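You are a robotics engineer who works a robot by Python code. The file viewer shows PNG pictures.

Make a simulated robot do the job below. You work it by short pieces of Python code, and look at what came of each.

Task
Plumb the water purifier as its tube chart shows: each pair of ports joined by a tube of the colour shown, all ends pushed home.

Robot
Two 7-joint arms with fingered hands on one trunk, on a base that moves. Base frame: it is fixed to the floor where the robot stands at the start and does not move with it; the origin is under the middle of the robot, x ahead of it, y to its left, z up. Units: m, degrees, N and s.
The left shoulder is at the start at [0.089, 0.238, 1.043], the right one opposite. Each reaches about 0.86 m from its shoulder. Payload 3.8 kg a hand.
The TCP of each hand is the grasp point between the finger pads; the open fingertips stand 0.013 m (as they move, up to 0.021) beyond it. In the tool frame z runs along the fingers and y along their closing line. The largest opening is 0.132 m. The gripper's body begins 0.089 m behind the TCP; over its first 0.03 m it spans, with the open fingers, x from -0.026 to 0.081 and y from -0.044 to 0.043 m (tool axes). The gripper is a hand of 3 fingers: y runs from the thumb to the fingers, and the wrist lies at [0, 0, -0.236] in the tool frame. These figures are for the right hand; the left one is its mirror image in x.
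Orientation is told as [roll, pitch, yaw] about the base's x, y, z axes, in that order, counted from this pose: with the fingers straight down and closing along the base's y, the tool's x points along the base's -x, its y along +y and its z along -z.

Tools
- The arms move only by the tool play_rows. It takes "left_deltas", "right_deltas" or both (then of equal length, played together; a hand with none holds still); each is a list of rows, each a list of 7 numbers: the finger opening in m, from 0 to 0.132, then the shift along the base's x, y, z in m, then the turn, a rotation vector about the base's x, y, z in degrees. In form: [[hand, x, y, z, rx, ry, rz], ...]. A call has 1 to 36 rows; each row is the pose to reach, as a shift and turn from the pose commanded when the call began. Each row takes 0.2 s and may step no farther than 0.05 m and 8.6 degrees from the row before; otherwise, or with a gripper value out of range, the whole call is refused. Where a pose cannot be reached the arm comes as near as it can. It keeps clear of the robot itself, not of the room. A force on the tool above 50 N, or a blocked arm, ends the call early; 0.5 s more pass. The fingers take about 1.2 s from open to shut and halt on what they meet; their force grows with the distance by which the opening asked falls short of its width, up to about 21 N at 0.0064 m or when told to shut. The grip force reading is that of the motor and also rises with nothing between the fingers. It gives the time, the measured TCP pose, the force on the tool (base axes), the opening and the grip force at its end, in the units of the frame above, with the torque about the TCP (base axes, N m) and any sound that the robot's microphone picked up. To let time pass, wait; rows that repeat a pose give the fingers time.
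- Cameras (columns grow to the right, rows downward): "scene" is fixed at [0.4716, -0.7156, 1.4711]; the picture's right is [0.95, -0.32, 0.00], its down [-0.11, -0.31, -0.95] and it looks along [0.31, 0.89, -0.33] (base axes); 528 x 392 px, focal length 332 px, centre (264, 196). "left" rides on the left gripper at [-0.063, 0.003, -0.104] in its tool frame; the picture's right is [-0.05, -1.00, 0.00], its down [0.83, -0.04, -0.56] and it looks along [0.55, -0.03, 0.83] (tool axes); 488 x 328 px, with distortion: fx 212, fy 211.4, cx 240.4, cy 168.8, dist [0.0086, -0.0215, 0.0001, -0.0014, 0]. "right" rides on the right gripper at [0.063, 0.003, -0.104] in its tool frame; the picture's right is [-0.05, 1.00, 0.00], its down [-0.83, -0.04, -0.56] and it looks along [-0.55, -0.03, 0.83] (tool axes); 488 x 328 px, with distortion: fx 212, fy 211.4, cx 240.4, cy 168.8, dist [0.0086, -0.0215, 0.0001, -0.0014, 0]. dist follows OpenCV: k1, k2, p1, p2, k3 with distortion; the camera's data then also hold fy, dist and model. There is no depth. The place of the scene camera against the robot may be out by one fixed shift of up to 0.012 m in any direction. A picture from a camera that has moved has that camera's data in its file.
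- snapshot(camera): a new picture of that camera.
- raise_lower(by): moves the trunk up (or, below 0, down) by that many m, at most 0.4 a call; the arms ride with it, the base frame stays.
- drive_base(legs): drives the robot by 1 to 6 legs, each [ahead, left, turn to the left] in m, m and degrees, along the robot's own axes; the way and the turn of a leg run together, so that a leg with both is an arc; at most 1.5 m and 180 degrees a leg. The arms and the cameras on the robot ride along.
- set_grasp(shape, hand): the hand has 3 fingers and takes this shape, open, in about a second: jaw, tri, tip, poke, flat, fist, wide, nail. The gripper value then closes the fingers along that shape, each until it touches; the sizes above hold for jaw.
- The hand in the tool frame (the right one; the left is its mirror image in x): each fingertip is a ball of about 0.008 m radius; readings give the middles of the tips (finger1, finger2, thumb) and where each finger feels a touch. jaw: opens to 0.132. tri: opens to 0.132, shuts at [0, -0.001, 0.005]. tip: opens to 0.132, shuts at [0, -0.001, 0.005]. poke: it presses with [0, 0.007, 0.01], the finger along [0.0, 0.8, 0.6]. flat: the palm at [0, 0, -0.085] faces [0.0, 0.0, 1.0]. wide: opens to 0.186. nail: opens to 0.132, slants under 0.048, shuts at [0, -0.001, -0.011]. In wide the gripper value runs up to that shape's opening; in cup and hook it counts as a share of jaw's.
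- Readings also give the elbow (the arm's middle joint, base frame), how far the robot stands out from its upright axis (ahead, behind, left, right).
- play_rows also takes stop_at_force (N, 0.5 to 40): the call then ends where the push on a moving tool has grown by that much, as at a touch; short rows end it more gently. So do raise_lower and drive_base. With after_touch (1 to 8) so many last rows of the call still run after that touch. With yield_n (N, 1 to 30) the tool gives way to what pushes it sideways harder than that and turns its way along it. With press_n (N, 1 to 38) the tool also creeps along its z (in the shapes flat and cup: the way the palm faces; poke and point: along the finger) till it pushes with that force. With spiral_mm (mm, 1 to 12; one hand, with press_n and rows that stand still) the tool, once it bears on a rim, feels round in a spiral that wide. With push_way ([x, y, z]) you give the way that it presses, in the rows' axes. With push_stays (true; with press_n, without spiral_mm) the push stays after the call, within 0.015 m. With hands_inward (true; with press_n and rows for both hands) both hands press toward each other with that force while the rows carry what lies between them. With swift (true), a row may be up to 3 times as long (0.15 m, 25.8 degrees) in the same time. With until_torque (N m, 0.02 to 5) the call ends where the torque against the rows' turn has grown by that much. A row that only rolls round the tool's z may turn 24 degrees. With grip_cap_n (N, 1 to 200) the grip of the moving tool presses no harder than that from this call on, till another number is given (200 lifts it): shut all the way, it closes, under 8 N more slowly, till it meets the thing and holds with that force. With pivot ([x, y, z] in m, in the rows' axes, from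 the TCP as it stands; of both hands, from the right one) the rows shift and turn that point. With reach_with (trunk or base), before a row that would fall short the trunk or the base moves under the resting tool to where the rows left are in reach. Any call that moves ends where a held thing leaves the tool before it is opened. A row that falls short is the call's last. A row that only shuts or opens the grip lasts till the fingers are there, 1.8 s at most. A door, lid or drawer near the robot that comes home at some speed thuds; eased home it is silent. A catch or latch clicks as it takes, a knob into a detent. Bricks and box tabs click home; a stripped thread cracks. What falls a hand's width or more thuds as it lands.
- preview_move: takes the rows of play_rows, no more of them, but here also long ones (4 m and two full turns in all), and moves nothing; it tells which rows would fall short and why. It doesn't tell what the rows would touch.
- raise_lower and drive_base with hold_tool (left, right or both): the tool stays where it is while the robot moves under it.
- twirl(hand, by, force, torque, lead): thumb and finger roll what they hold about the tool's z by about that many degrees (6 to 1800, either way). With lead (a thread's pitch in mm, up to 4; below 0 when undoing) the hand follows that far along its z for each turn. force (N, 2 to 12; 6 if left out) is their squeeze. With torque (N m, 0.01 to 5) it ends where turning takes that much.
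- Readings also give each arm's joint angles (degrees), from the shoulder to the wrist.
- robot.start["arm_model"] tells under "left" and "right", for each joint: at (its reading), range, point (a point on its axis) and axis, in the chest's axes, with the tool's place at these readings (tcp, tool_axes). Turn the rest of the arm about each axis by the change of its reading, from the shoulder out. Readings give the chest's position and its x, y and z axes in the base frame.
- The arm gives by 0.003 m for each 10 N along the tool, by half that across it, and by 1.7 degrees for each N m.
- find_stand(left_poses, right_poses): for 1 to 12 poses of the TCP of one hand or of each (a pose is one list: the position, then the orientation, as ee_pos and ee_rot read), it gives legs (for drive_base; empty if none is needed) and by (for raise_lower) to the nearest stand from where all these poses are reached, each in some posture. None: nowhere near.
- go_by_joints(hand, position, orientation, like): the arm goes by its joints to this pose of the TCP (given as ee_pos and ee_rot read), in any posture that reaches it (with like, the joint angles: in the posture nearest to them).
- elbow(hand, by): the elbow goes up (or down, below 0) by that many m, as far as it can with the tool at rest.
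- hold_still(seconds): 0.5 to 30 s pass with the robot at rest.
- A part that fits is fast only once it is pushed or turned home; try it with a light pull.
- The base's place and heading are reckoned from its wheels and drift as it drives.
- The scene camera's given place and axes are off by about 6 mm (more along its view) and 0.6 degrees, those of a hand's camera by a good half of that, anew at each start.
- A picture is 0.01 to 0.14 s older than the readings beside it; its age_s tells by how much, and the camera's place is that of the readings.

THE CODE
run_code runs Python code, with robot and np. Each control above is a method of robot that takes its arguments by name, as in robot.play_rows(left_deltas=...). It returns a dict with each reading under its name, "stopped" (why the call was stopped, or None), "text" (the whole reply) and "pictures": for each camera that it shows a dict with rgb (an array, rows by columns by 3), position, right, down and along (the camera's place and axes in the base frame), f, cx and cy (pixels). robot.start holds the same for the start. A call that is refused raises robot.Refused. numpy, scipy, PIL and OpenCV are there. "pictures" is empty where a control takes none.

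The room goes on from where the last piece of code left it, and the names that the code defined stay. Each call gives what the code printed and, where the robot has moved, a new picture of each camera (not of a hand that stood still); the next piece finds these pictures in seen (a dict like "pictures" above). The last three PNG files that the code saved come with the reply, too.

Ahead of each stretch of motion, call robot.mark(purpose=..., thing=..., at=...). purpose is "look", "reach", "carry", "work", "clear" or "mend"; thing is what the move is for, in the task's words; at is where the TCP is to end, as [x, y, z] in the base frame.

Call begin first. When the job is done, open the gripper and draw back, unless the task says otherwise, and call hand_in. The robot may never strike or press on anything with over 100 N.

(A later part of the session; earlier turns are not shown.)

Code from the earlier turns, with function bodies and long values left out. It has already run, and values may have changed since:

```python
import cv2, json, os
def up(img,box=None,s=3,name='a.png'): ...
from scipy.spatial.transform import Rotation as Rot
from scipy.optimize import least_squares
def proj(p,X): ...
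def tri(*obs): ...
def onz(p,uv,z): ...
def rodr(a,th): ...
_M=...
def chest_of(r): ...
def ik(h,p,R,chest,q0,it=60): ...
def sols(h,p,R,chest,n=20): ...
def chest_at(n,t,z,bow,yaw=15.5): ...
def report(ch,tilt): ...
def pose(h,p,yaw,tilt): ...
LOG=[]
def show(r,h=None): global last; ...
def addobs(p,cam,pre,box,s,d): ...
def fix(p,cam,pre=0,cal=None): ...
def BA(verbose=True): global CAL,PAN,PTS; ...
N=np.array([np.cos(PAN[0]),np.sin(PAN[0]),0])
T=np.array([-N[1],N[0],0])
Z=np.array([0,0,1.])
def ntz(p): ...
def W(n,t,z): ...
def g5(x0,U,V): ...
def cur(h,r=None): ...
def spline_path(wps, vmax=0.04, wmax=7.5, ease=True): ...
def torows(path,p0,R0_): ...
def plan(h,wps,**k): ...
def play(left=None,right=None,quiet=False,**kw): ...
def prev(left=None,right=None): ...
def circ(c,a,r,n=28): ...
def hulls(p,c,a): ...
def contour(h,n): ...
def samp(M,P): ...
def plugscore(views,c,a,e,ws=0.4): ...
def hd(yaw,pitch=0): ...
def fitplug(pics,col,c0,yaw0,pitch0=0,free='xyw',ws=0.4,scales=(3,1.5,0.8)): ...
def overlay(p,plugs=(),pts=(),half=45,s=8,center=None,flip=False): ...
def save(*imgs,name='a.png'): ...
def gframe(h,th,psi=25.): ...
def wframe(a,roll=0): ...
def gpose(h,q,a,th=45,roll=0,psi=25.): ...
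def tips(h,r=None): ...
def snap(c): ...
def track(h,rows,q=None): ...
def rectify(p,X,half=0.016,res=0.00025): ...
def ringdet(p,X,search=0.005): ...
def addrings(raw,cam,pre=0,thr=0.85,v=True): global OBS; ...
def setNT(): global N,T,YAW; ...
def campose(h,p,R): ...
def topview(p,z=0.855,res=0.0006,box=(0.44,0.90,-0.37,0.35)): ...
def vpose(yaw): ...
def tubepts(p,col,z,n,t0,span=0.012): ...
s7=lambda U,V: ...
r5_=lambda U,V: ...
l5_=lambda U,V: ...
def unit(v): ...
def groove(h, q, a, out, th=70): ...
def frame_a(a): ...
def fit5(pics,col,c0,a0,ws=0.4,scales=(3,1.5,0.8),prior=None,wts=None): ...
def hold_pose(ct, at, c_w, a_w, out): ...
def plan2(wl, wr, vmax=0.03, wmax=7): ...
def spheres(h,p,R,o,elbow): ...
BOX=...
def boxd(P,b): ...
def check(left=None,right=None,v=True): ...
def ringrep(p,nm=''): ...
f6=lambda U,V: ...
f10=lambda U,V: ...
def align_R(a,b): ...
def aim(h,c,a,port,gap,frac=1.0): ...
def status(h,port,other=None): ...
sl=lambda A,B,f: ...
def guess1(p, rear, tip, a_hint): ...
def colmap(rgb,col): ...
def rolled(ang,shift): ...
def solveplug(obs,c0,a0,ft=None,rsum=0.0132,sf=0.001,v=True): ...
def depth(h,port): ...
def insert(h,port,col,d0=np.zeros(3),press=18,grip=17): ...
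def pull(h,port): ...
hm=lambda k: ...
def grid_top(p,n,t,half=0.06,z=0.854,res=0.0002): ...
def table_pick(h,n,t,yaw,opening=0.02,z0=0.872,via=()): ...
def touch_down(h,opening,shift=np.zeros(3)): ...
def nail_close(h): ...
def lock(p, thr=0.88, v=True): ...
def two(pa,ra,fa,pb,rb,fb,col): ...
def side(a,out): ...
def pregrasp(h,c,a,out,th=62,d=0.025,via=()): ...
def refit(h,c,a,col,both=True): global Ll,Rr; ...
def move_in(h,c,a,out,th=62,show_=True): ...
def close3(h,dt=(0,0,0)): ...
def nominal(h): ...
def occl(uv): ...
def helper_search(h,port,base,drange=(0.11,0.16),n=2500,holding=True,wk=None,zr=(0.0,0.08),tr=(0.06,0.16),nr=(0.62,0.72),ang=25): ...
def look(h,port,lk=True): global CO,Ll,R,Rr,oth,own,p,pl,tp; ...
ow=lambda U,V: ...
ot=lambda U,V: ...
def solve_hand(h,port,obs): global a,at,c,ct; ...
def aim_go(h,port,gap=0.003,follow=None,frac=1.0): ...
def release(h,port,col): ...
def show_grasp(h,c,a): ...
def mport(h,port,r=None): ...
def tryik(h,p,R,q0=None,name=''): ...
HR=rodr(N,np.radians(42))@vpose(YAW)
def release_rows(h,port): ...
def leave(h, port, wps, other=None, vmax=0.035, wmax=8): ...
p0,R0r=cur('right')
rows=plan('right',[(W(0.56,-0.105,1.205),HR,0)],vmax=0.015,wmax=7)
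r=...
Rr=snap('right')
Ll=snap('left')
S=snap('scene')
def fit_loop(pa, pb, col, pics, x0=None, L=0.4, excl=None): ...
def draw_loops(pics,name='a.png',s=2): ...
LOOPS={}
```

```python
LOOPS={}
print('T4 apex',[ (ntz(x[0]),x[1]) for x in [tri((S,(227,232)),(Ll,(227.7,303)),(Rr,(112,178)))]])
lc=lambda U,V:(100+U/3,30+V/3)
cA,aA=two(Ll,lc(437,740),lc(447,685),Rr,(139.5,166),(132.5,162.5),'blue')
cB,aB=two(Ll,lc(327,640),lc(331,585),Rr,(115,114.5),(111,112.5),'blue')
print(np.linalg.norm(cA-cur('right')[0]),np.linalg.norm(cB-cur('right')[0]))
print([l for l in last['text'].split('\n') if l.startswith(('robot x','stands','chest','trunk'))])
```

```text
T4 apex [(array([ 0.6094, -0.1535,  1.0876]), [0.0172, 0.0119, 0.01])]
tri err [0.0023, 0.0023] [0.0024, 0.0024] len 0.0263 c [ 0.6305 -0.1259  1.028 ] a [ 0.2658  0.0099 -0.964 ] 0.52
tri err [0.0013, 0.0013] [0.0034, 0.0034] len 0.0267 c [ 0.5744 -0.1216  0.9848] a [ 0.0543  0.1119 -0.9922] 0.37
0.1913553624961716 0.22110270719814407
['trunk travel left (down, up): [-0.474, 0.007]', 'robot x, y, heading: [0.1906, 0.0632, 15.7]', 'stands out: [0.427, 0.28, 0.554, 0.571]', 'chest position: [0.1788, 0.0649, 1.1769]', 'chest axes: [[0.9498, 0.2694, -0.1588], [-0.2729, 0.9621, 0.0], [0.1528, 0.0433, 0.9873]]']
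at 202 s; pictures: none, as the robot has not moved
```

```python
o=np.ascontiguousarray(cv2.resize(Ll['rgb'],None,fx=3,fy=3,interpolation=cv2.INTER_CUBIC))
for X,cl in [(S['position'],(255,0,0)),(W(0.257,-0.817,1.0),(255,128,0)),(W(0.257,-0.817,0.5),(255,255,0)),(W(0.257,-0.817,0.0),(0,255,0)),(W(0.45,-0.6,0.0),(0,255,255)),(W(0.2,-0.6,0.0),(0,255,255))]:
    q=proj(Ll,X)[0];print(q.round());cv2.drawMarker(o,tuple(np.round(q*3).astype(int).tolist()),cl,cv2.MARKER_CROSS,20,2)
save(o);print(ntz(onz(Ll,(120,160),0.0)),ntz(onz(Ll,(150,150),0.0)),last['right_elbow'] if 'right_elbow' in last else [k for k in last if 'elbow' in k])
```

```text
[ 60. 412.]
[ 91. 265.]
[127. 155.]
[150.  85.]
[186.  65.]
[137.  50.]
[-0.0466 -1.8737  0.    ] [ 0.2379 -1.5778  0.    ] [0.4865, -0.3619, 1.323]
at 202 s; pictures: a.png
```

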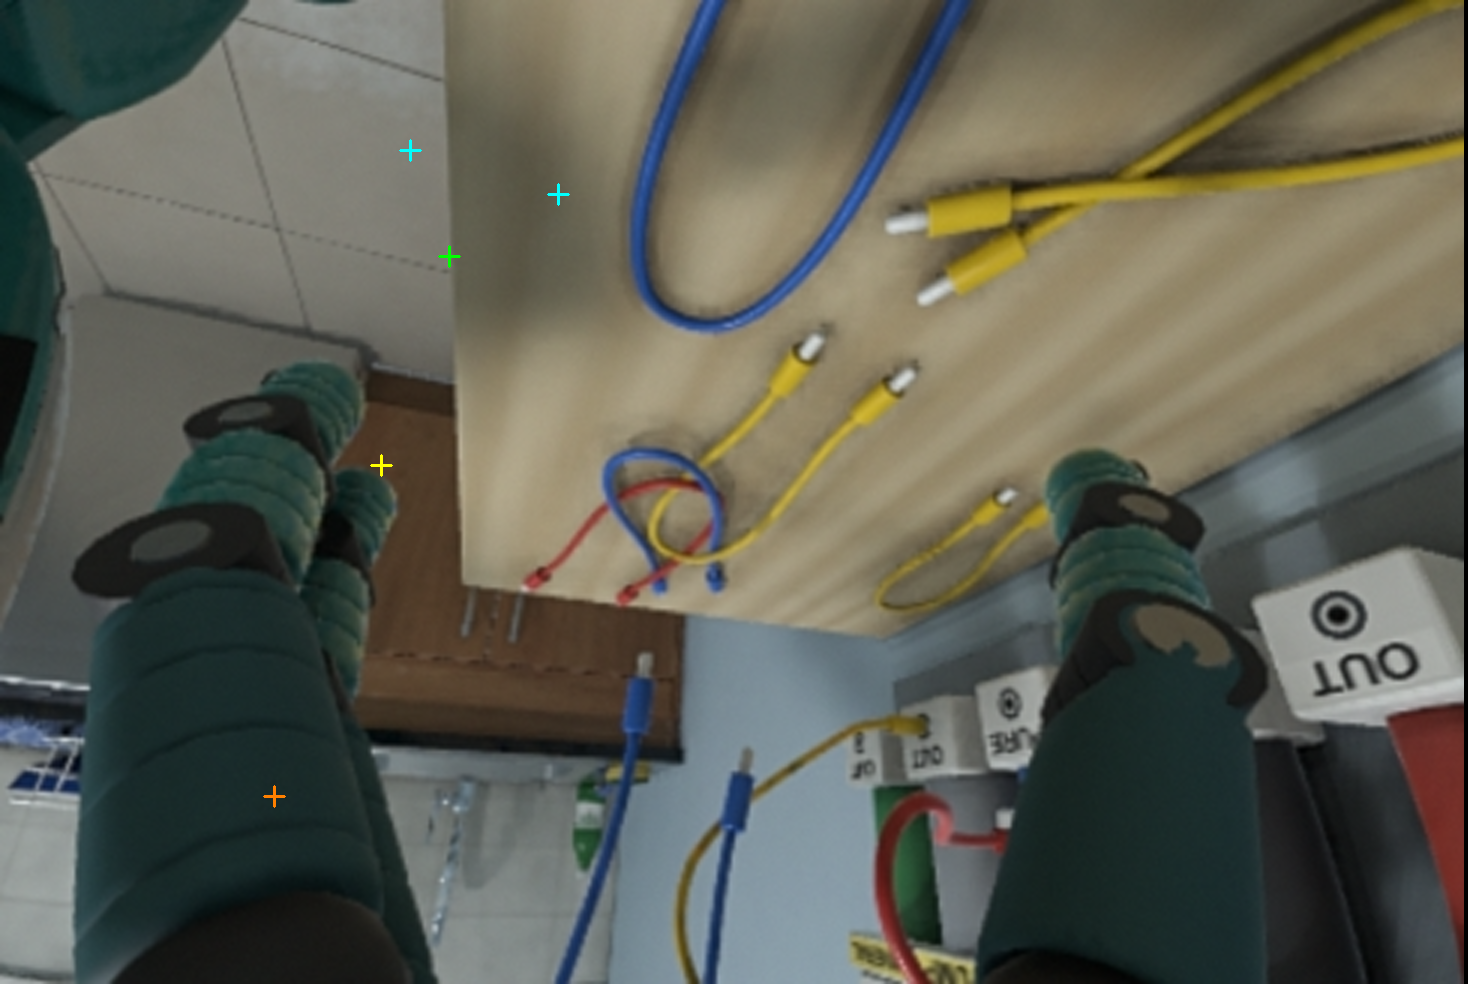

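```python
pL,RL=cur('left')
L_,R_=plan2([(W(0.53,0.04,1.02),RL,0.04)],[(W(0.505,-0.115,1.205),HR,0)],vmax=0.016)
check(L_,R_);r=prev(L_,R_)
if 'every row' in r['text']:
    robot.mark(purpose='carry',thing='blue tube to MINERAL IN',at=W(0.505,-0.305,1.205).tolist())
    r=play(left=L_,right=R_)
    r=robot.drive_base(legs=[[0,-0.19,0]]);show(r);print(r['text'][-900:])
Rr=snap('right');Ll=snap('left');S=snap('scene');ringrep(Rr,'R');ringrep(Ll,'L');ringrep(S,'S')
```

```text
left end q [105.  65. -82. 136. -90.  52. 113.] ok True min|j6| 49.0 {} {}
right end q [116.  97. -76. 127. 146. -64. -37.] ok True min|j6| 64.0 {} {}
rows 6 hand-hand (0.17, 'body', 'tip', 5) TCP dist max/end 0.298 0.243
6 rows: every row is in reach
left fingertips at the last pose, as now bent (base frame): [[0.431, 0.15, 1.011], [0.443, 0.132, 1.022], [0.564, 0.222, 1.018]]
right fingertips at the last pose, as now bent (base frame): [[0.505, 0.023, 1.216], [0.529, 0.028, 1.214], [0.52, 0.014, 1.206]]
stopped: None t 204.1
left pos [0.4996, 0.183, 1.022] rot [-0.3, 27.9, 122.2] F [0.0, 0.6, 0.3] M [0.03, 0.02, 0.0] w 0.0515 gf 1.1 q [104.8, 65.1, -82.5, 136.4, -90.0, 52.2, 113.0]
right pos [0.5162, 0.0272, 1.2042] rot [41.8, 0.1, 15.5] F [-0.2, -0.6, 0.0] M [-0.01, 0.05, 0.0] w 0.0 gf 5.9 q [114.8, 96.5, -74.2, 126.7, 145.7, -63.5, -35.7]
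left joints allow a turn about the tool's z of: [280.0, -60.0]
right joints allow a turn about the tool's z of: [210.0, -140.0]
stops so far: 1, the hardest at 51 N
stopped: None t 206.6
left pos [0.5503, 0.0018, 1.0203] rot [-0.2, 28.0, 122.2] F [-0.3, -0.9, 0.4] M [-0.02, 0.03, 0.0] w 0.0394 gf 0.0 q [104.8, 65.1, -82.5, 136.4, -90.0, 52.2, 113.1]
right pos [0.5678, -0.1536, 1.2041] rot [41.8, 0.2, 15.6] F [-0.9, 0.1, 0.5] M [-0.01, 0.01, 0.01] w 0.0 gf 5.9 q [114.8, 96.6, -74.2, 126.7, 145.7, -63.5, -35.8]
122, 0.028, 0.0048], [0.0116, 0.0288, 0.0045], [0.0001, -0.0287, 0.004]]
left_joint angles: [104.8, 65.1, -82.5, 136.4, -90.0, 52.2, 113.1]
left_elbow: [0.3891, 0.3715, 1.2834]
right_ee_pos: [0.5678, -0.1536, 1.2041]
right_ee_rot: [41.8, 0.2, 15.6]
right_contact_force: [-0.9, 0.1, 0.5]
right_moment: [-0.01, 0.01, 0.01]
right_gripper_width: 0.0
right_finger_force: 5.9
right_shape: nail
right_fingertips: [[0.0115, 0.0077, -0.0097], [-0.0123, 0.0052, -0.0097], [-0.0003, -0.0087, -0.0113]]
right_joint angles: [114.8, 96.6, -74.2, 126.7, 145.7, -63.5, -35.8]
right_elbow: [0.5032, -0.5786, 1.3189]
trunk travel left (down, up): [-0.474, 0.007]
robot x, y, heading: [0.239, -0.1129, 15.7]
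stands out: [0.392, 0.28, 0.496, 0.59]
chest position: [0.2292, -0.1176, 1.1779]
chest axes: [[0.9498, 0.2703, -0.1576], [-0.2738, 0.9618, -0.0008], [0.1514, 0.0439, 0.9875]]
stops so far: 1, the hardest at 51 N
R PUMP_IN 0.98 [-1.1 -0. ]; R MIN_IN 0.98 [-0.8 -0.6]; R MIN_OUT 0.97 [-1.1 -0.3];
at 207 s; pictures: scene, right, left
```

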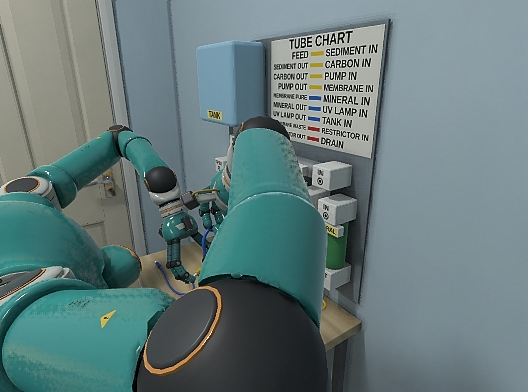

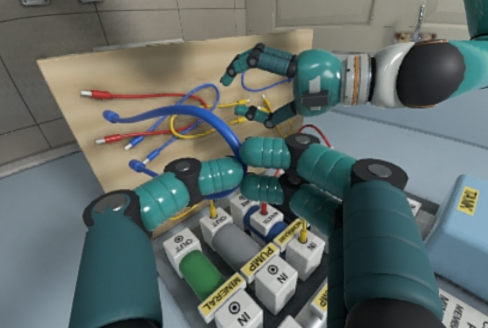

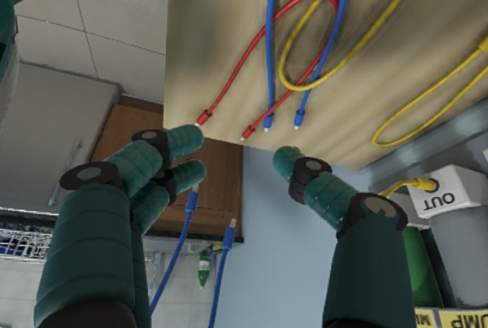

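```python
d=cur('right')[0]-W(0.56,-0.105,1.205)
Rr=snap('right');Ll=snap('left')
save(overlay(Ll,[(cA+d,aA),(cB+d,aB)],half=45,s=7,center=(215,220)),overlay(Rr,[(cA+d,aA),(cB+d,aB)],half=45,s=7,center=(130,140)))
```

```text
crop origin 170 175 scale 7
crop origin 85 95 scale 7
at 207 s; pictures: a.png
```

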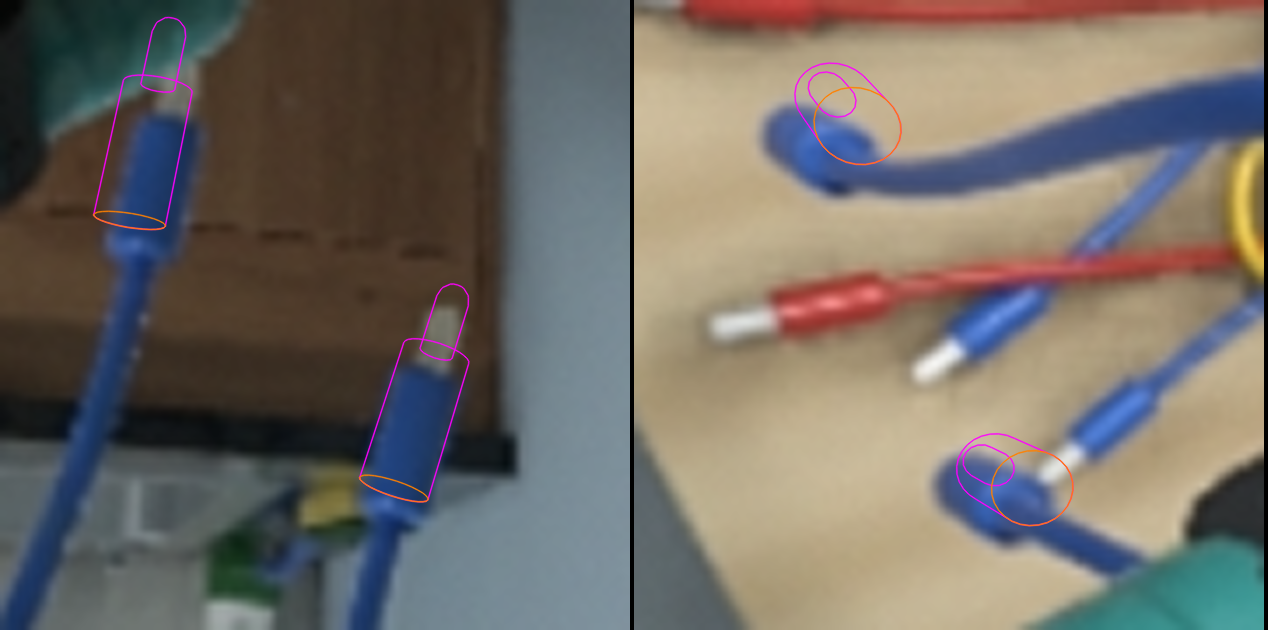

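```python
lc=lambda U,V:(170+U/7,175+V/7);rc=lambda U,V:(85+(U-634)/7,95+V/7)
cA,aA=two(Ll,lc(393,505),lc(424,372),Rr,rc(1010,503),rc(972,492),'blue')
cB,aB=two(Ll,lc(140,248),lc(168,118),Rr,rc(835,157),rc(797,137),'blue')
pH,RH=cur('left',LOG[58]);print('helper at RES_IN',ntz(pH-PTS['RES_IN']),[ntz(RH[:,i]).round(2) for i in range(3)])
Mw=np.eye(3)-2*np.outer(T,T)
def mirrorR(R): return Mw@R@np.diag([-1,1,1])
RHm=mirrorR(RH);print(np.linalg.det(RHm),[ntz(RHm[:,i]).round(2) for i in range(3)])
port='MIN_IN';ct,at=nominal('left');outA=unit(T+0.4*N)
pe,Re=hold_pose(ct,at,PTS[port]-N*(0.027+0.014),N,('left',unit(T+0.45*Z)))
wk=spheres('left',pe,Re,0,pe+Re@[0,0,-0.236])
hs=helper_search('right',port,RHm,wk=wk,ang=15,drange=(0.10,0.135),n=1500)
```

```text
tri err [0.0006, 0.0006] [0.0009, 0.0009] len 0.025 c [ 0.5751 -0.3286  1.0308] a [ 0.2855  0.0116 -0.9583] 0.419
tri err [0.0, 0.0] [0.0003, 0.0003] len 0.0265 c [ 0.5223 -0.3264  0.9886] a [ 0.1428  0.0499 -0.9885] 0.467
helper at RES_IN [-0.1499  0.0905  0.075 ] [array([ 0.57, -0.06,  0.82]), array([-0.7 , -0.55,  0.45]), array([ 0.42, -0.84, -0.35])]
1.0000000000000004 [array([-0.57, -0.06, -0.82]), array([-0.7 ,  0.55,  0.45]), array([ 0.42,  0.84, -0.35])]
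helper [ 0.7086 -0.4179  1.1699] z [ 0.71  0.68 -0.2 ] clear 37 view 51 [[299.0, 90.0], [282.0, 93.0], [266.0, 95.0]] [  38.  100.  -27.  120.  150.  -10. -130.]
at 207 s; pictures: none, as the robot has not moved
```

```python
hs=helper_search('right',port,RHm,wk=wk,ang=12,drange=(0.10,0.145),n=1500,nr=(0.655,0.68),tr=(0.075,0.10),zr=(0.035,0.065))
pg,Rg=groove('left',cA-aA*0.003,aA,outA,th=62)
rows=plan('left',[(pg+side(aA,outA)*0.025,Rg,0.03)],vmax=0.03);check(left=rows);r=prev(left=rows)
if 'every row' in r['text']:
    r=pregrasp('left',cA,aA,outA);cA,aA=refit('left',cA,aA,'blue')
```

```text
left end q [111.  35. -80. 105. -83.  58.  70.] ok True min|j6| 52.0 {} {}
rows 7 hand-hand (0.033, 'body', 'kn', 6) TCP dist max/end 0.232 0.181
7 rows: every row is in reach
left fingertips at the last pose, as now bent (base frame): [[0.619, -0.121, 1.025], [0.615, -0.143, 1.033], [0.672, -0.138, 1.045]]
left end q [111.  35. -80. 105. -83.  58.  70.] ok True min|j6| 52.0 {} {}
rows 7 hand-hand (0.033, 'body', 'kn', 6) TCP dist max/end 0.232 0.181
stopped: None t 209.2
left pos [0.641, -0.1335, 1.0399] rot [-16.0, 20.5, 78.4] F [-0.5, -0.8, 0.1] M [0.02, 0.01, -0.03] w 0.0307 gf 0.1 q [110.4, 35.3, -79.7, 105.4, -83.3, 58.4, 70.1]
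left joints allow a turn about the tool's z of: [240.0, -200.0]
stops so far: 1, the hardest at 51 N
moved [ 0.0002 -0.0022  0.0002] a [ 0.2611 -0.0123 -0.9652] 0.431
crop origin 203 136 scale 7
crop origin 109 142 scale 10
at 209 s; pictures: scene, left, a.png
```

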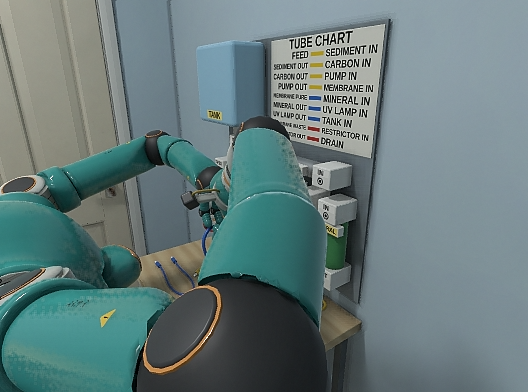

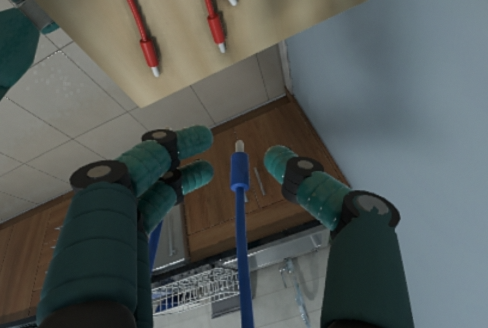

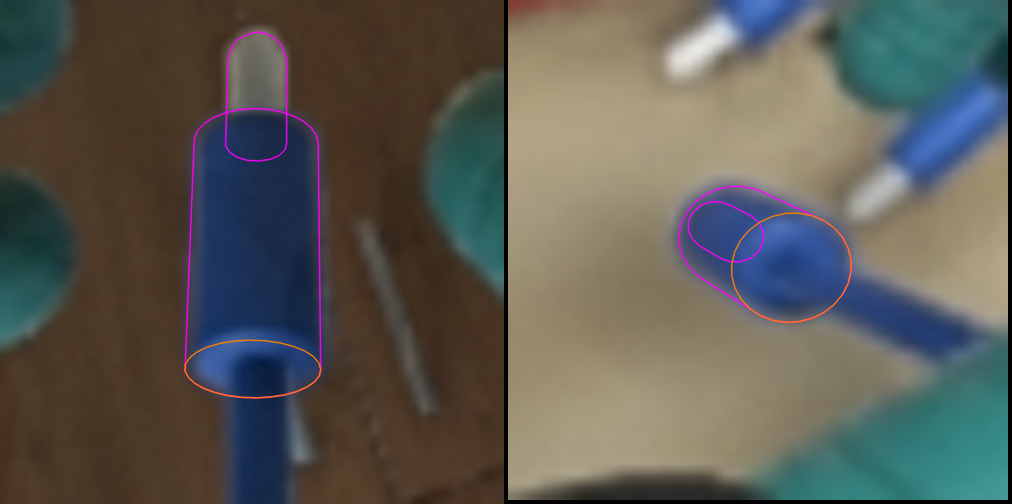

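```python
pg,Rg=groove('left',cA-aA*0.003,aA,outA,th=62)
r=play(left=plan('left',[(pg,Rg,0.02)],vmax=0.014,wmax=4))
show_grasp('left',cA,aA)
ch=chest_of(last)
for rv in (0,-25,-50):
    Rt=rodr(T,np.radians(rv))@HR;pt=PTS[port]+W(-0.139,-0.09,0.055)
    q=tryik('right',pt,Rt,name=str(rv));cp=campose('right',pt,Rt);print(proj(cp,[PTS[port]-N*0.047,PTS[port]-N*0.025,PTS[port]]).round().tolist(),ntz(Rt[:,2]).round(2))
pt=PTS[port]+W(-0.139,-0.09,0.055);q=tryik('right',pt,RHm,name='m');cp=campose('right',pt,RHm);print(proj(cp,[PTS[port]-N*0.047,PTS[port]-N*0.025,PTS[port]]).round().tolist())
sp=spheres('right',pt,RHm,0,pt+RHm@[0,0,-0.236]);print(min((np.linalg.norm(a[1]-b[1])-a[2]-b[2],a[0],b[0]) for a in sp for b in wk))
```

```text
stopped: None t 210.2
left pos [0.6448, -0.1596, 1.0398] rot [-15.9, 22.2, 78.1] F [0.2, 0.4, -0.2] M [-0.03, -0.02, 0.0] w 0.0218 gf 0.1 q [110.1, 31.5, -79.2, 102.1, -83.2, 57.4, 70.2]
left joints allow a turn about the tool's z of: [240.0, -200.0]
stops so far: 1, the hardest at 51 N
plug in tool [-0.0015  0.0037  0.0083] [-0.4792  0.0077  0.8777] axis at tips [0.0006 0.0036] s -0.0044 0.401
crop origin 200 105 scale 6
crop origin 107 139 scale 10
0 right True [108.  83. -79.  88. 145. -80. -59.] margin 19.0 elbow [ 0.4  -0.66  1.31] wrist dist 0.486
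[[271.0, 180.0], [271.0, 194.0], [270.0, 208.0]] [-0.    0.67 -0.74]
-25 right True [106.  95. -76. 107. 136. -58. -67.] margin 28.0 elbow [ 0.34 -0.7   1.3 ] wrist dist 0.415
[[251.0, 148.0], [246.0, 159.0], [242.0, 170.0]] [ 0.31  0.67 -0.67]
-50 right True [103. 105. -78. 124. 127. -32. -77.] margin 20.0 elbow [ 0.29 -0.71  1.3 ] wrist dist 0.346
[[240.0, 110.0], [231.0, 119.0], [223.0, 127.0]] [ 0.57  0.67 -0.48]
m right True [  95.  104.  -78.  115.  163.  -35. -123.] margin 1.0 elbow [ 0.3  -0.71  1.29] wrist dist 0.383
[[207.0, 109.0], [197.0, 118.0], [186.0, 126.0]]
(np.float64(0.06845737101961888), 'tip', 'kn')
at 210 s; pictures: scene, left, a.png
```

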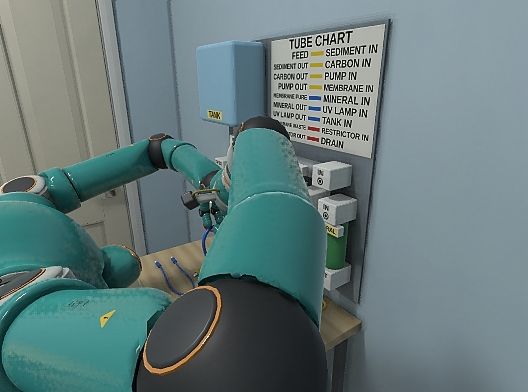

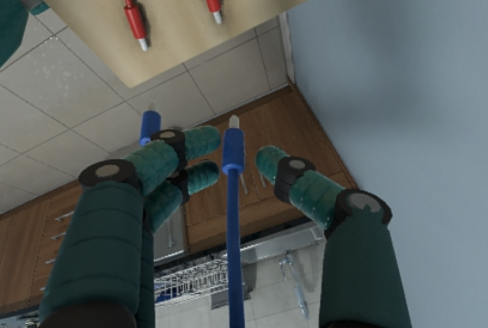

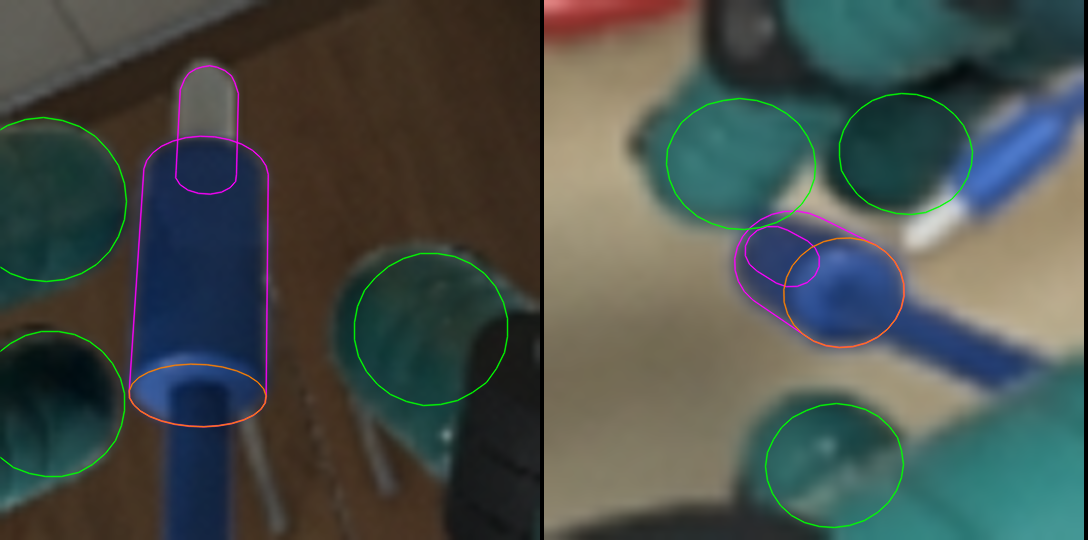

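```python
def helper_search2(h,port,base,wk,off,spread=(0.015,0.015,0.015),ang=12,n=1500,holding=True,top=4,dmax=0.16):
    s=1 if h=='left' else -1;P=PTS[port];pts=[P-N*0.047,P-N*0.025,P];out=[];rg=np.random.default_rng(1);ch=chest_of(last);q0=np.array(last[h+'_joint angles'])
    for i in range(n):
        p=P+W(*(np.array(off)+rg.uniform(-1,1,3)*spread));rv=rg.normal(size=3)*np.radians(ang);R=Rot.from_rotvec(rv).as_matrix()@base
        if holding and np.linalg.norm(p-(P-N*0.026))>dmax: continue
        cp=campose(h,p,R);uv=proj(cp,pts)
        if ((pts[0]-cp['position'])@cp['along']<0.05) or uv[:,0].min()<60 or uv[:,0].max()>430 or uv[:,1].min()<25 or uv[:,1].max()>305: continue
        cl=min(occl(u if h=='left' else (484-u[0],u[1])) for u in uv)
        if holding:
            k=p+R@[-s*0.03,-0.015,-0.003];leg=proj(cp,[p+(k-p)*f for f in (0,0.5)]+[k+(R@[-s*0.02,-0.02,0])*min(1,f*3)-Z*f*0.17 for f in np.linspace(0,1,14)]);cl=min(cl,min(np.linalg.norm(leg-u,axis=1).min() for u in uv)-10)
        va=np.degrees(np.arccos(unit(pts[1]-cp['position'])@N));dist=np.linalg.norm(pts[1]-cp['position'])
        out.append((min(cl,26)+min(va,60)*0.35-np.degrees(np.linalg.norm(rv))*0.2-dist*40,p,R,cl,va,uv))
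    out.sort(key=lambda x:-x[0]);res=[]
    for o in out[:60]:
        sp=spheres(h,o[1],o[2],0,o[1]+o[2]@[0,0,-0.236]);env=min(boxd(ntz(c),BOX[b])-r for _,c,r in sp for b in BOX)
        hh=min(np.linalg.norm(a[1]-b[1])-a[2]-b[2] for a in sp for b in wk)
        if env<0.025 or hh<0.03: continue
        q,ok=ik(h,o[1],o[2],ch,q0,it=120);mg=np.minimum(q-_M[h]['rg'][:,0],_M[h]['rg'][:,1]-q).min()
        if ok and mg>8:
            print('helper',ntz(o[1]).round(3),'z',ntz(o[2][:,2]).round(2),'x',ntz(o[2][:,0]).round(2),'clear',round(o[3]),'view',round(o[4]),o[5].round().tolist(),q.round());res.append((o[1],o[2]))
            if len(res)>=top: break
    return res
hs=helper_search2('right',port,rodr(T,np.radians(-50))@HR,wk,(-0.135,-0.09,0.05))[0]
pL,RL=cur('left');pR,RR=cur('right')
wl=[(pL+W(0.03,0.02,0.03),sl(RL,Re,0.3),0),(pe-N*0.06-Z*0.02,sl(RL,Re,0.8),0),(pe,Re,0)]
wr=[(pR+W(0.03,-0.03,0.01),sl(RR,hs[1],0.3),0),(hs[0]+W(-0.05,0,0.005),sl(RR,hs[1],0.8),0),(hs[0],hs[1],0)]
L_,R_=plan2(wl,wr,vmax=0.03,wmax=7.5);check(L_,R_);r=prev(L_,R_)
```

```text
helper [ 0.683 -0.396  1.198] z [ 0.67  0.61 -0.41] x [-0.62  0.17 -0.77] clear 29 view 38 [[267.0, 86.0], [258.0, 96.0], [249.0, 105.0]] [102. 106. -82. 126. 113. -22. -61.]
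helper [ 0.674 -0.389  1.215] z [ 0.68  0.55 -0.48] x [-0.63  0.11 -0.77] clear 27 view 37 [[262.0, 86.0], [254.0, 96.0], [246.0, 105.0]] [107. 105. -79. 127. 104. -33. -50.]
helper [ 0.679 -0.393  1.213] z [ 0.72  0.63 -0.28] x [-0.51  0.22 -0.83] clear 29 view 37 [[250.0, 60.0], [241.0, 70.0], [232.0, 80.0]] [101. 109. -83. 130. 106. -12. -57.]
helper [ 0.678 -0.39   1.203] z [ 0.73  0.51 -0.46] x [-0.54  0.02 -0.84] clear 29 view 36 [[277.0, 91.0], [267.0, 98.0], [257.0, 106.0]] [105. 105. -80. 131.  89. -30. -43.]
left end q [ 123.   30. -102.  109. -161.   74.   97.] ok True min|j6| 57.0 {} {}
right end q [102. 106. -82. 126. 113. -22. -61.] ok True min|j6| 22.0 {} {}
rows 12 hand-hand (0.015, 'body', 'kn', 0) TCP dist max/end 0.177 0.134
12 rows: every row is in reach
left fingertips at the last pose, as now bent (base frame): [[0.809, -0.056, 1.141], [0.807, -0.077, 1.13], [0.811, -0.082, 1.17]]
right fingertips at the last pose, as now bent (base frame): [[0.748, -0.197, 1.197], [0.765, -0.198, 1.214], [0.765, -0.208, 1.198]]
at 210 s; pictures: scene
```

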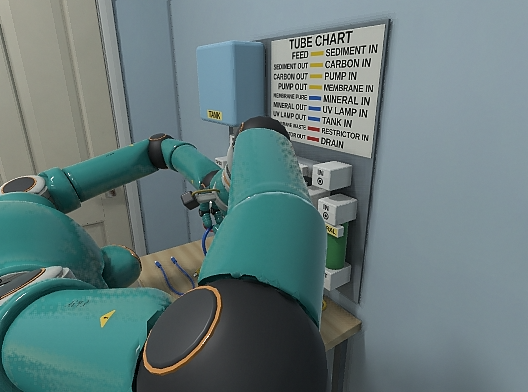

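```python
def good3(h):
    f=np.array(last[h+'_fingertips']);t=last.get(h+'_touch') or []
    ok=len([x for x in t if x is not None and len(x)==3])==3 and abs(f[0][1]-f[1][1])<0.0045 and f[2][1]<-0.0095
    print('grasp ok',ok);return ok
close3('left',(0.0014,0.003,0.0015))
if good3('left'):
    L_,R_=plan2(wl,wr,vmax=0.03,wmax=7.5)
    robot.mark(purpose='carry',thing='blue tube to MINERAL IN',at=pe.tolist())
    r=play(left=L_,right=R_);print(r['left_fingertips']);look('left',port)
```

```text
stopped: None t 211.9
left pos [0.6419, -0.1606, 1.0379] rot [-15.9, 22.2, 78.1] F [0.9, 0.1, 0.0] M [0.0, 0.02, 0.01] w 0.003 gf 9.9 q [110.2, 31.4, -79.3, 102.8, -83.7, 57.2, 71.1]
left_mean force: [0.26, 0.12, -0.12]
left_touch: [[-0.0085, 0.0078, 0.0061], [0.0052, 0.003, -0.0019], [-0.0017, -0.0039, 0.0035]]
right_mean force: [-0.16, 0.06, -0.4]
left joints allow a turn about the tool's z of: [240.0, -100.0]
stops so far: 1, the hardest at 51 N
[[-0.0118, 0.0122, 0.0057], [0.0123, 0.0018, 0.003], [0.0007, -0.0089, 0.0027]]
crop origin 201 111 scale 7
grasp ok False
at 212 s; pictures: scene, left, a.png
```

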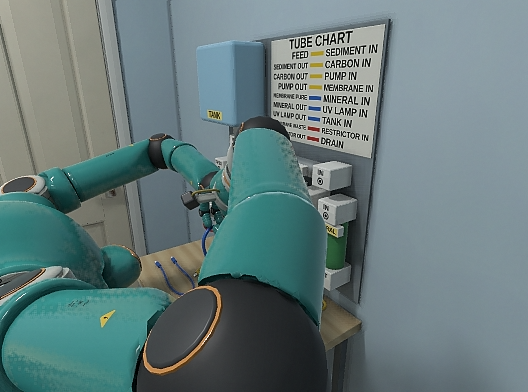

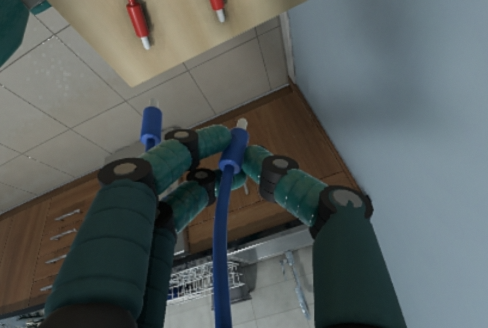

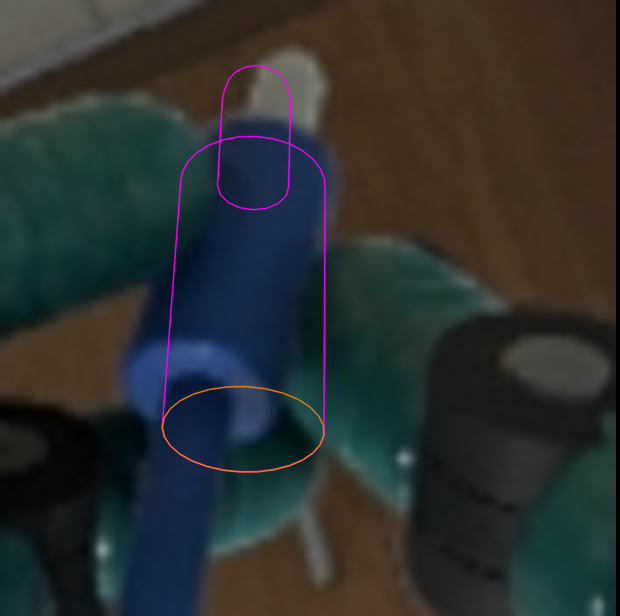

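```python
own=snap('left');oth=snap('right');p,R=cur('left');tp=tips('left');cc=proj(oth,cA)[0];print(cc)
o=overlay(oth,[(cA,aA)],tp,half=27,s=11,center=cc)
save(overlay(own,[(cA,aA)],tp,half=44,s=7,center=(245,155)),o)
```

```text
[134.6355 167.2641]
crop origin 107 140 scale 11
crop origin 201 111 scale 7
at 214 s; pictures: a.png
```

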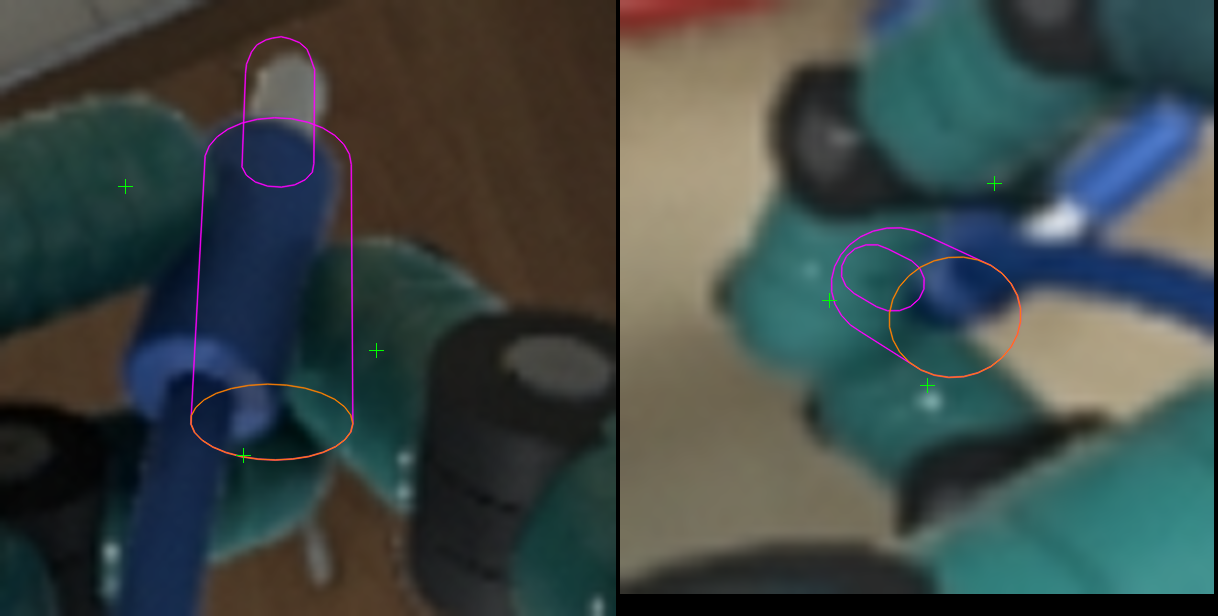

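```python
p,R=cur('left');d=R@np.array([-0.003,0,0.0005])
robot.mark(purpose='mend',thing='end of the blue tube',at=(p+d).tolist())
r=play(left=[[0.018,*(d*0.6),0,0,0],[0.018,*d,0,0,0],[0.018,*d,0,0,0],[0.018,*d,0,0,0]])
show_grasp('left',cA,aA)
```

```text
stopped: None t 215.7
left pos [0.6433, -0.1585, 1.036] rot [-15.9, 22.2, 78.1] F [-0.5, -0.1, -0.1] M [0.02, 0.02, -0.03] w 0.0179 gf 0.1 q [109.9, 31.7, -79.4, 102.9, -83.8, 57.1, 70.8]
left_mean force: [-0.08, 0.18, 0.14]
right_mean force: [0.0, 0.22, -0.4]
left joints allow a turn about the tool's z of: [240.0, -200.0]
stops so far: 1, the hardest at 51 N
plug in tool [-0.0011  0.003   0.0052] [-0.4901  0.0124  0.8716] axis at tips [-0.0007  0.0029] s -0.0008 0.376
crop origin 200 105 scale 6
crop origin 108 138 scale 10
at 216 s; pictures: scene, left, a.png
```

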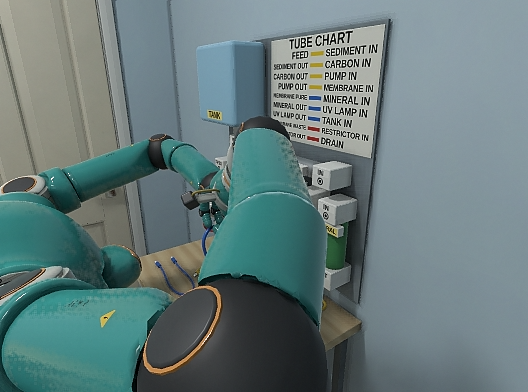

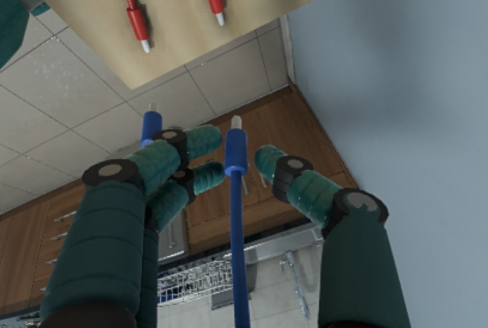

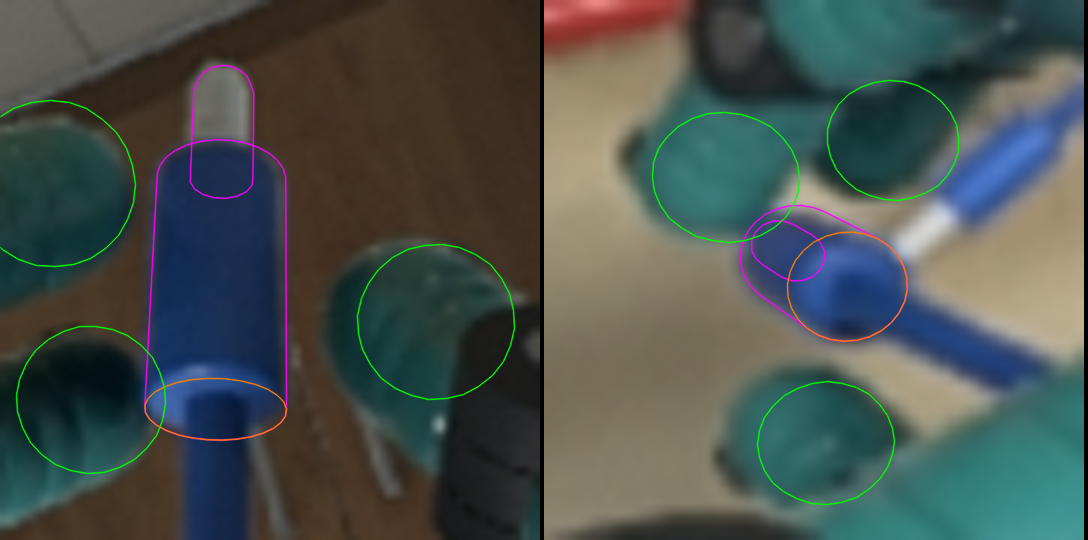

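```python
show_grasp('left',cA,aA)
```

```text
plug in tool [-0.0011  0.003   0.0053] [-0.4852  0.0112  0.8744] axis at tips [-0.0007  0.0029] s -0.0009 0.376
crop origin 200 105 scale 6
crop origin 108 138 scale 10
at 216 s; pictures: a.png
```

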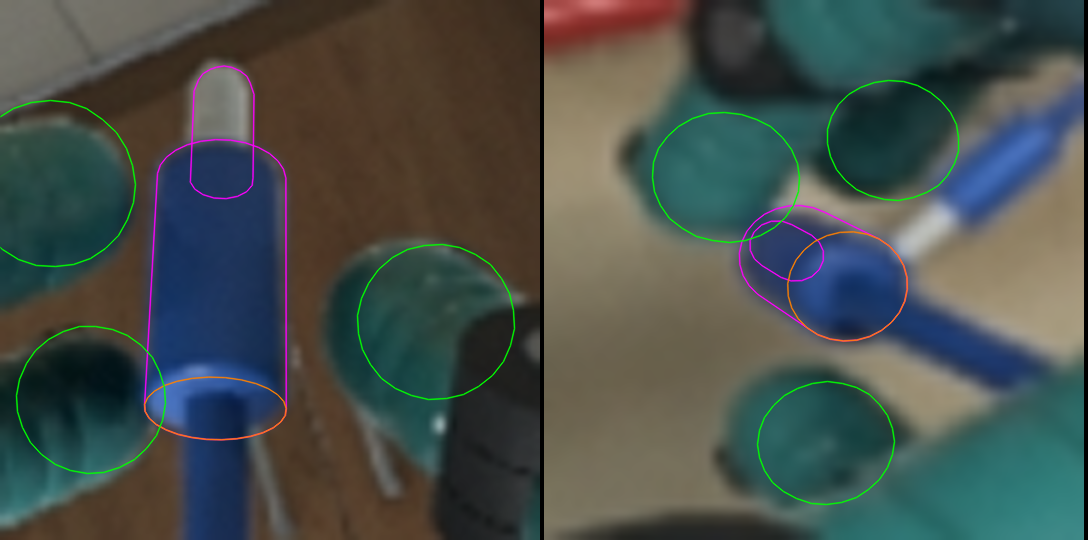

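```python
close3('left',(-0.0017,0.0018,-0.0016))
if good3('left'):
    L_,R_=plan2(wl,wr,vmax=0.03,wmax=7.5)
    robot.mark(purpose='carry',thing='blue tube to MINERAL IN',at=pe.tolist())
    r=play(left=L_,right=R_);print(r['left_fingertips']);look('left',port)
```

```text
stopped: None t 217.8
left pos [0.6411, -0.1557, 1.0351] rot [-15.9, 22.2, 78.1] F [0.7, 0.2, -1.0] M [-0.04, 0.01, 0.02] w 0.0044 gf 10.1 q [109.8, 32.3, -79.4, 103.6, -83.9, 57.0, 71.0]
left_mean force: [-0.07, -0.1, -0.09]
left_touch: [-, [0.0075, 0.0072, 0.0028], [0.0012, -0.0039, 0.0035]]
right_mean force: [0.25, 0.05, -0.73]
left joints allow a turn about the tool's z of: [240.0, -100.0]
stops so far: 1, the hardest at 51 N
[[-0.012, -0.0006, 0.0032], [0.0121, 0.0117, 0.0045], [0.0002, -0.0095, 0.0033]]
crop origin 201 111 scale 7
grasp ok False
at 218 s; pictures: scene, left, a.png
```

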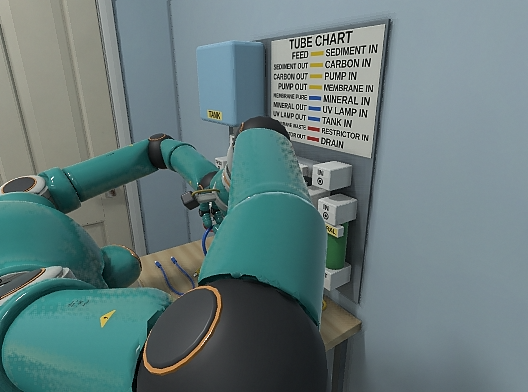

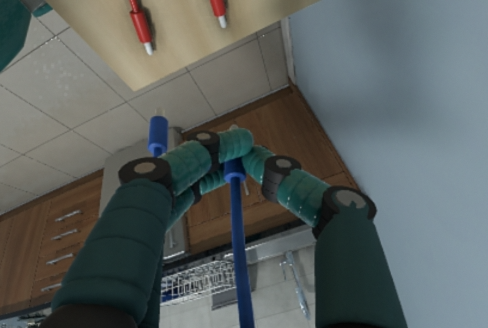

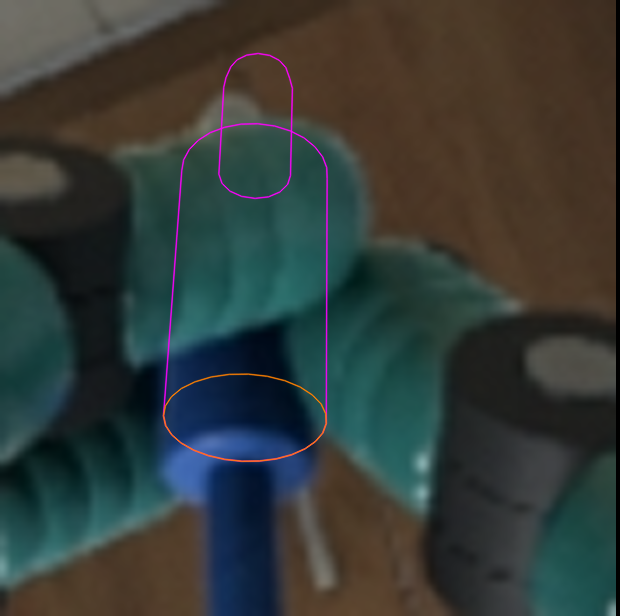

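```python
p,R=cur('left');d=R@np.array([0.0021,0,0.0012])
robot.mark(purpose='mend',thing='end of the blue tube',at=(p+d).tolist())
r=play(left=[[0.016,*(d*0.6),0,0,0],[0.016,*d,0,0,0],[0.016,*d,0,0,0]])
show_grasp('left',cA,aA)
```

```text
stopped: None t 218.9
left pos [0.6416, -0.1568, 1.0372] rot [-15.9, 22.2, 78.1] F [0.0, -0.3, -0.2] M [0.01, -0.03, -0.03] w 0.0146 gf 0.0 q [109.9, 31.9, -79.4, 103.3, -83.9, 57.0, 71.1]
left joints allow a turn about the tool's z of: [240.0, -100.0]
stops so far: 1, the hardest at 51 N
plug in tool [0.0034 0.0024 0.0097] [-0.4553  0.02    0.8901] axis at tips [0.0061 0.0023] s -0.0059 0.352
crop origin 200 105 scale 6
crop origin 104 137 scale 10
at 219 s; pictures: scene, left, a.png
```

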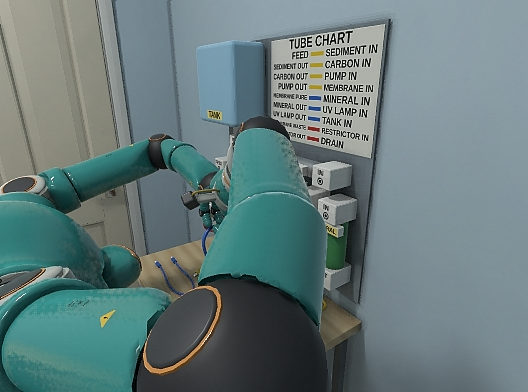

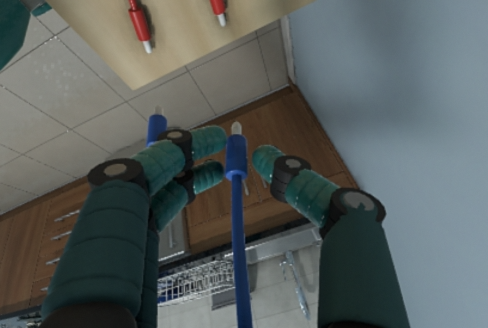

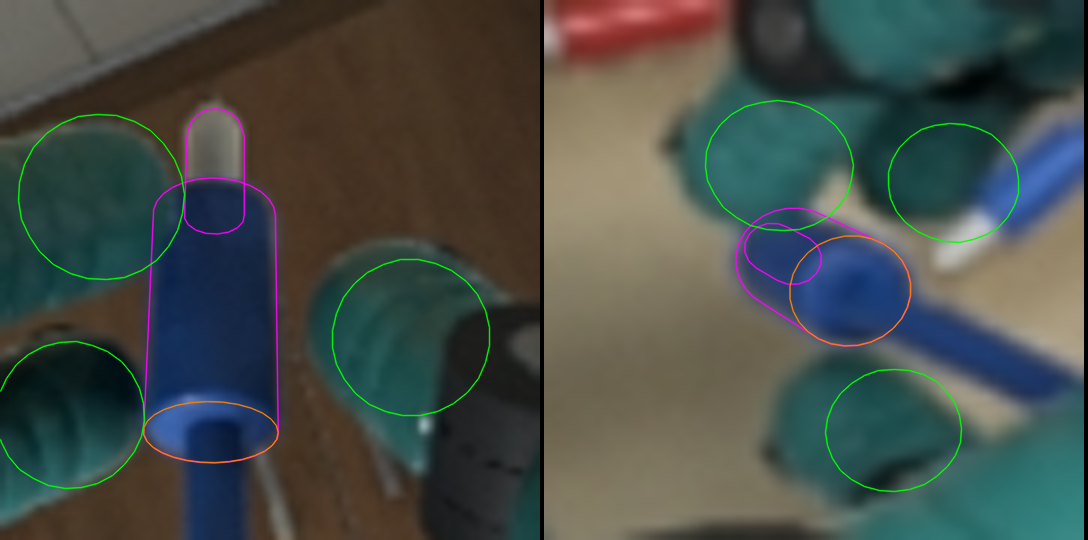

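```python
p,R=cur('left');d=R@np.array([0.0005,0.0008,0.002])
r=play(left=[[0.011,*d,0,0,0],[0.011,*d,0,0,0],[0.007,*d,0,0,0],[0.007,*d,0,0,0]],grip_cap_n=10);print(r['left_fingertips'])
show_grasp('left',cA,aA)
```

```text
stopped: None t 220.9
left pos [0.6407, -0.1611, 1.0326] rot [-15.9, 22.2, 78.1] F [0.6, 0.1, -0.7] M [-0.03, -0.01, -0.01] w 0.0086 gf 5.0 q [109.8, 31.6, -79.6, 103.3, -84.2, 56.9, 71.4]
left_mean force: [-0.08, 0.19, -0.05]
left_touch: [[-0.0069, 0.0078, 0.0064], [0.0065, 0.0067, 0.0019], [-0.0001, -0.003, 0.0031]]
right_mean force: [-0.05, -0.04, -0.37]
left joints allow a turn about the tool's z of: [240.0, -100.0]
stops so far: 1, the hardest at 51 N
[[-0.0125, 0.012, 0.0051], [0.0113, 0.0089, 0.0043], [-0.0005, -0.0093, 0.0025]]
plug in tool [-0.0003  0.0049  0.0014] [-0.4022 -0.0656  0.9132] axis at tips [-0.0016  0.0046] s 0.0034 0.17
crop origin 200 105 scale 6
crop origin 107 134 scale 10
at 221 s; pictures: scene, left, a.png
```

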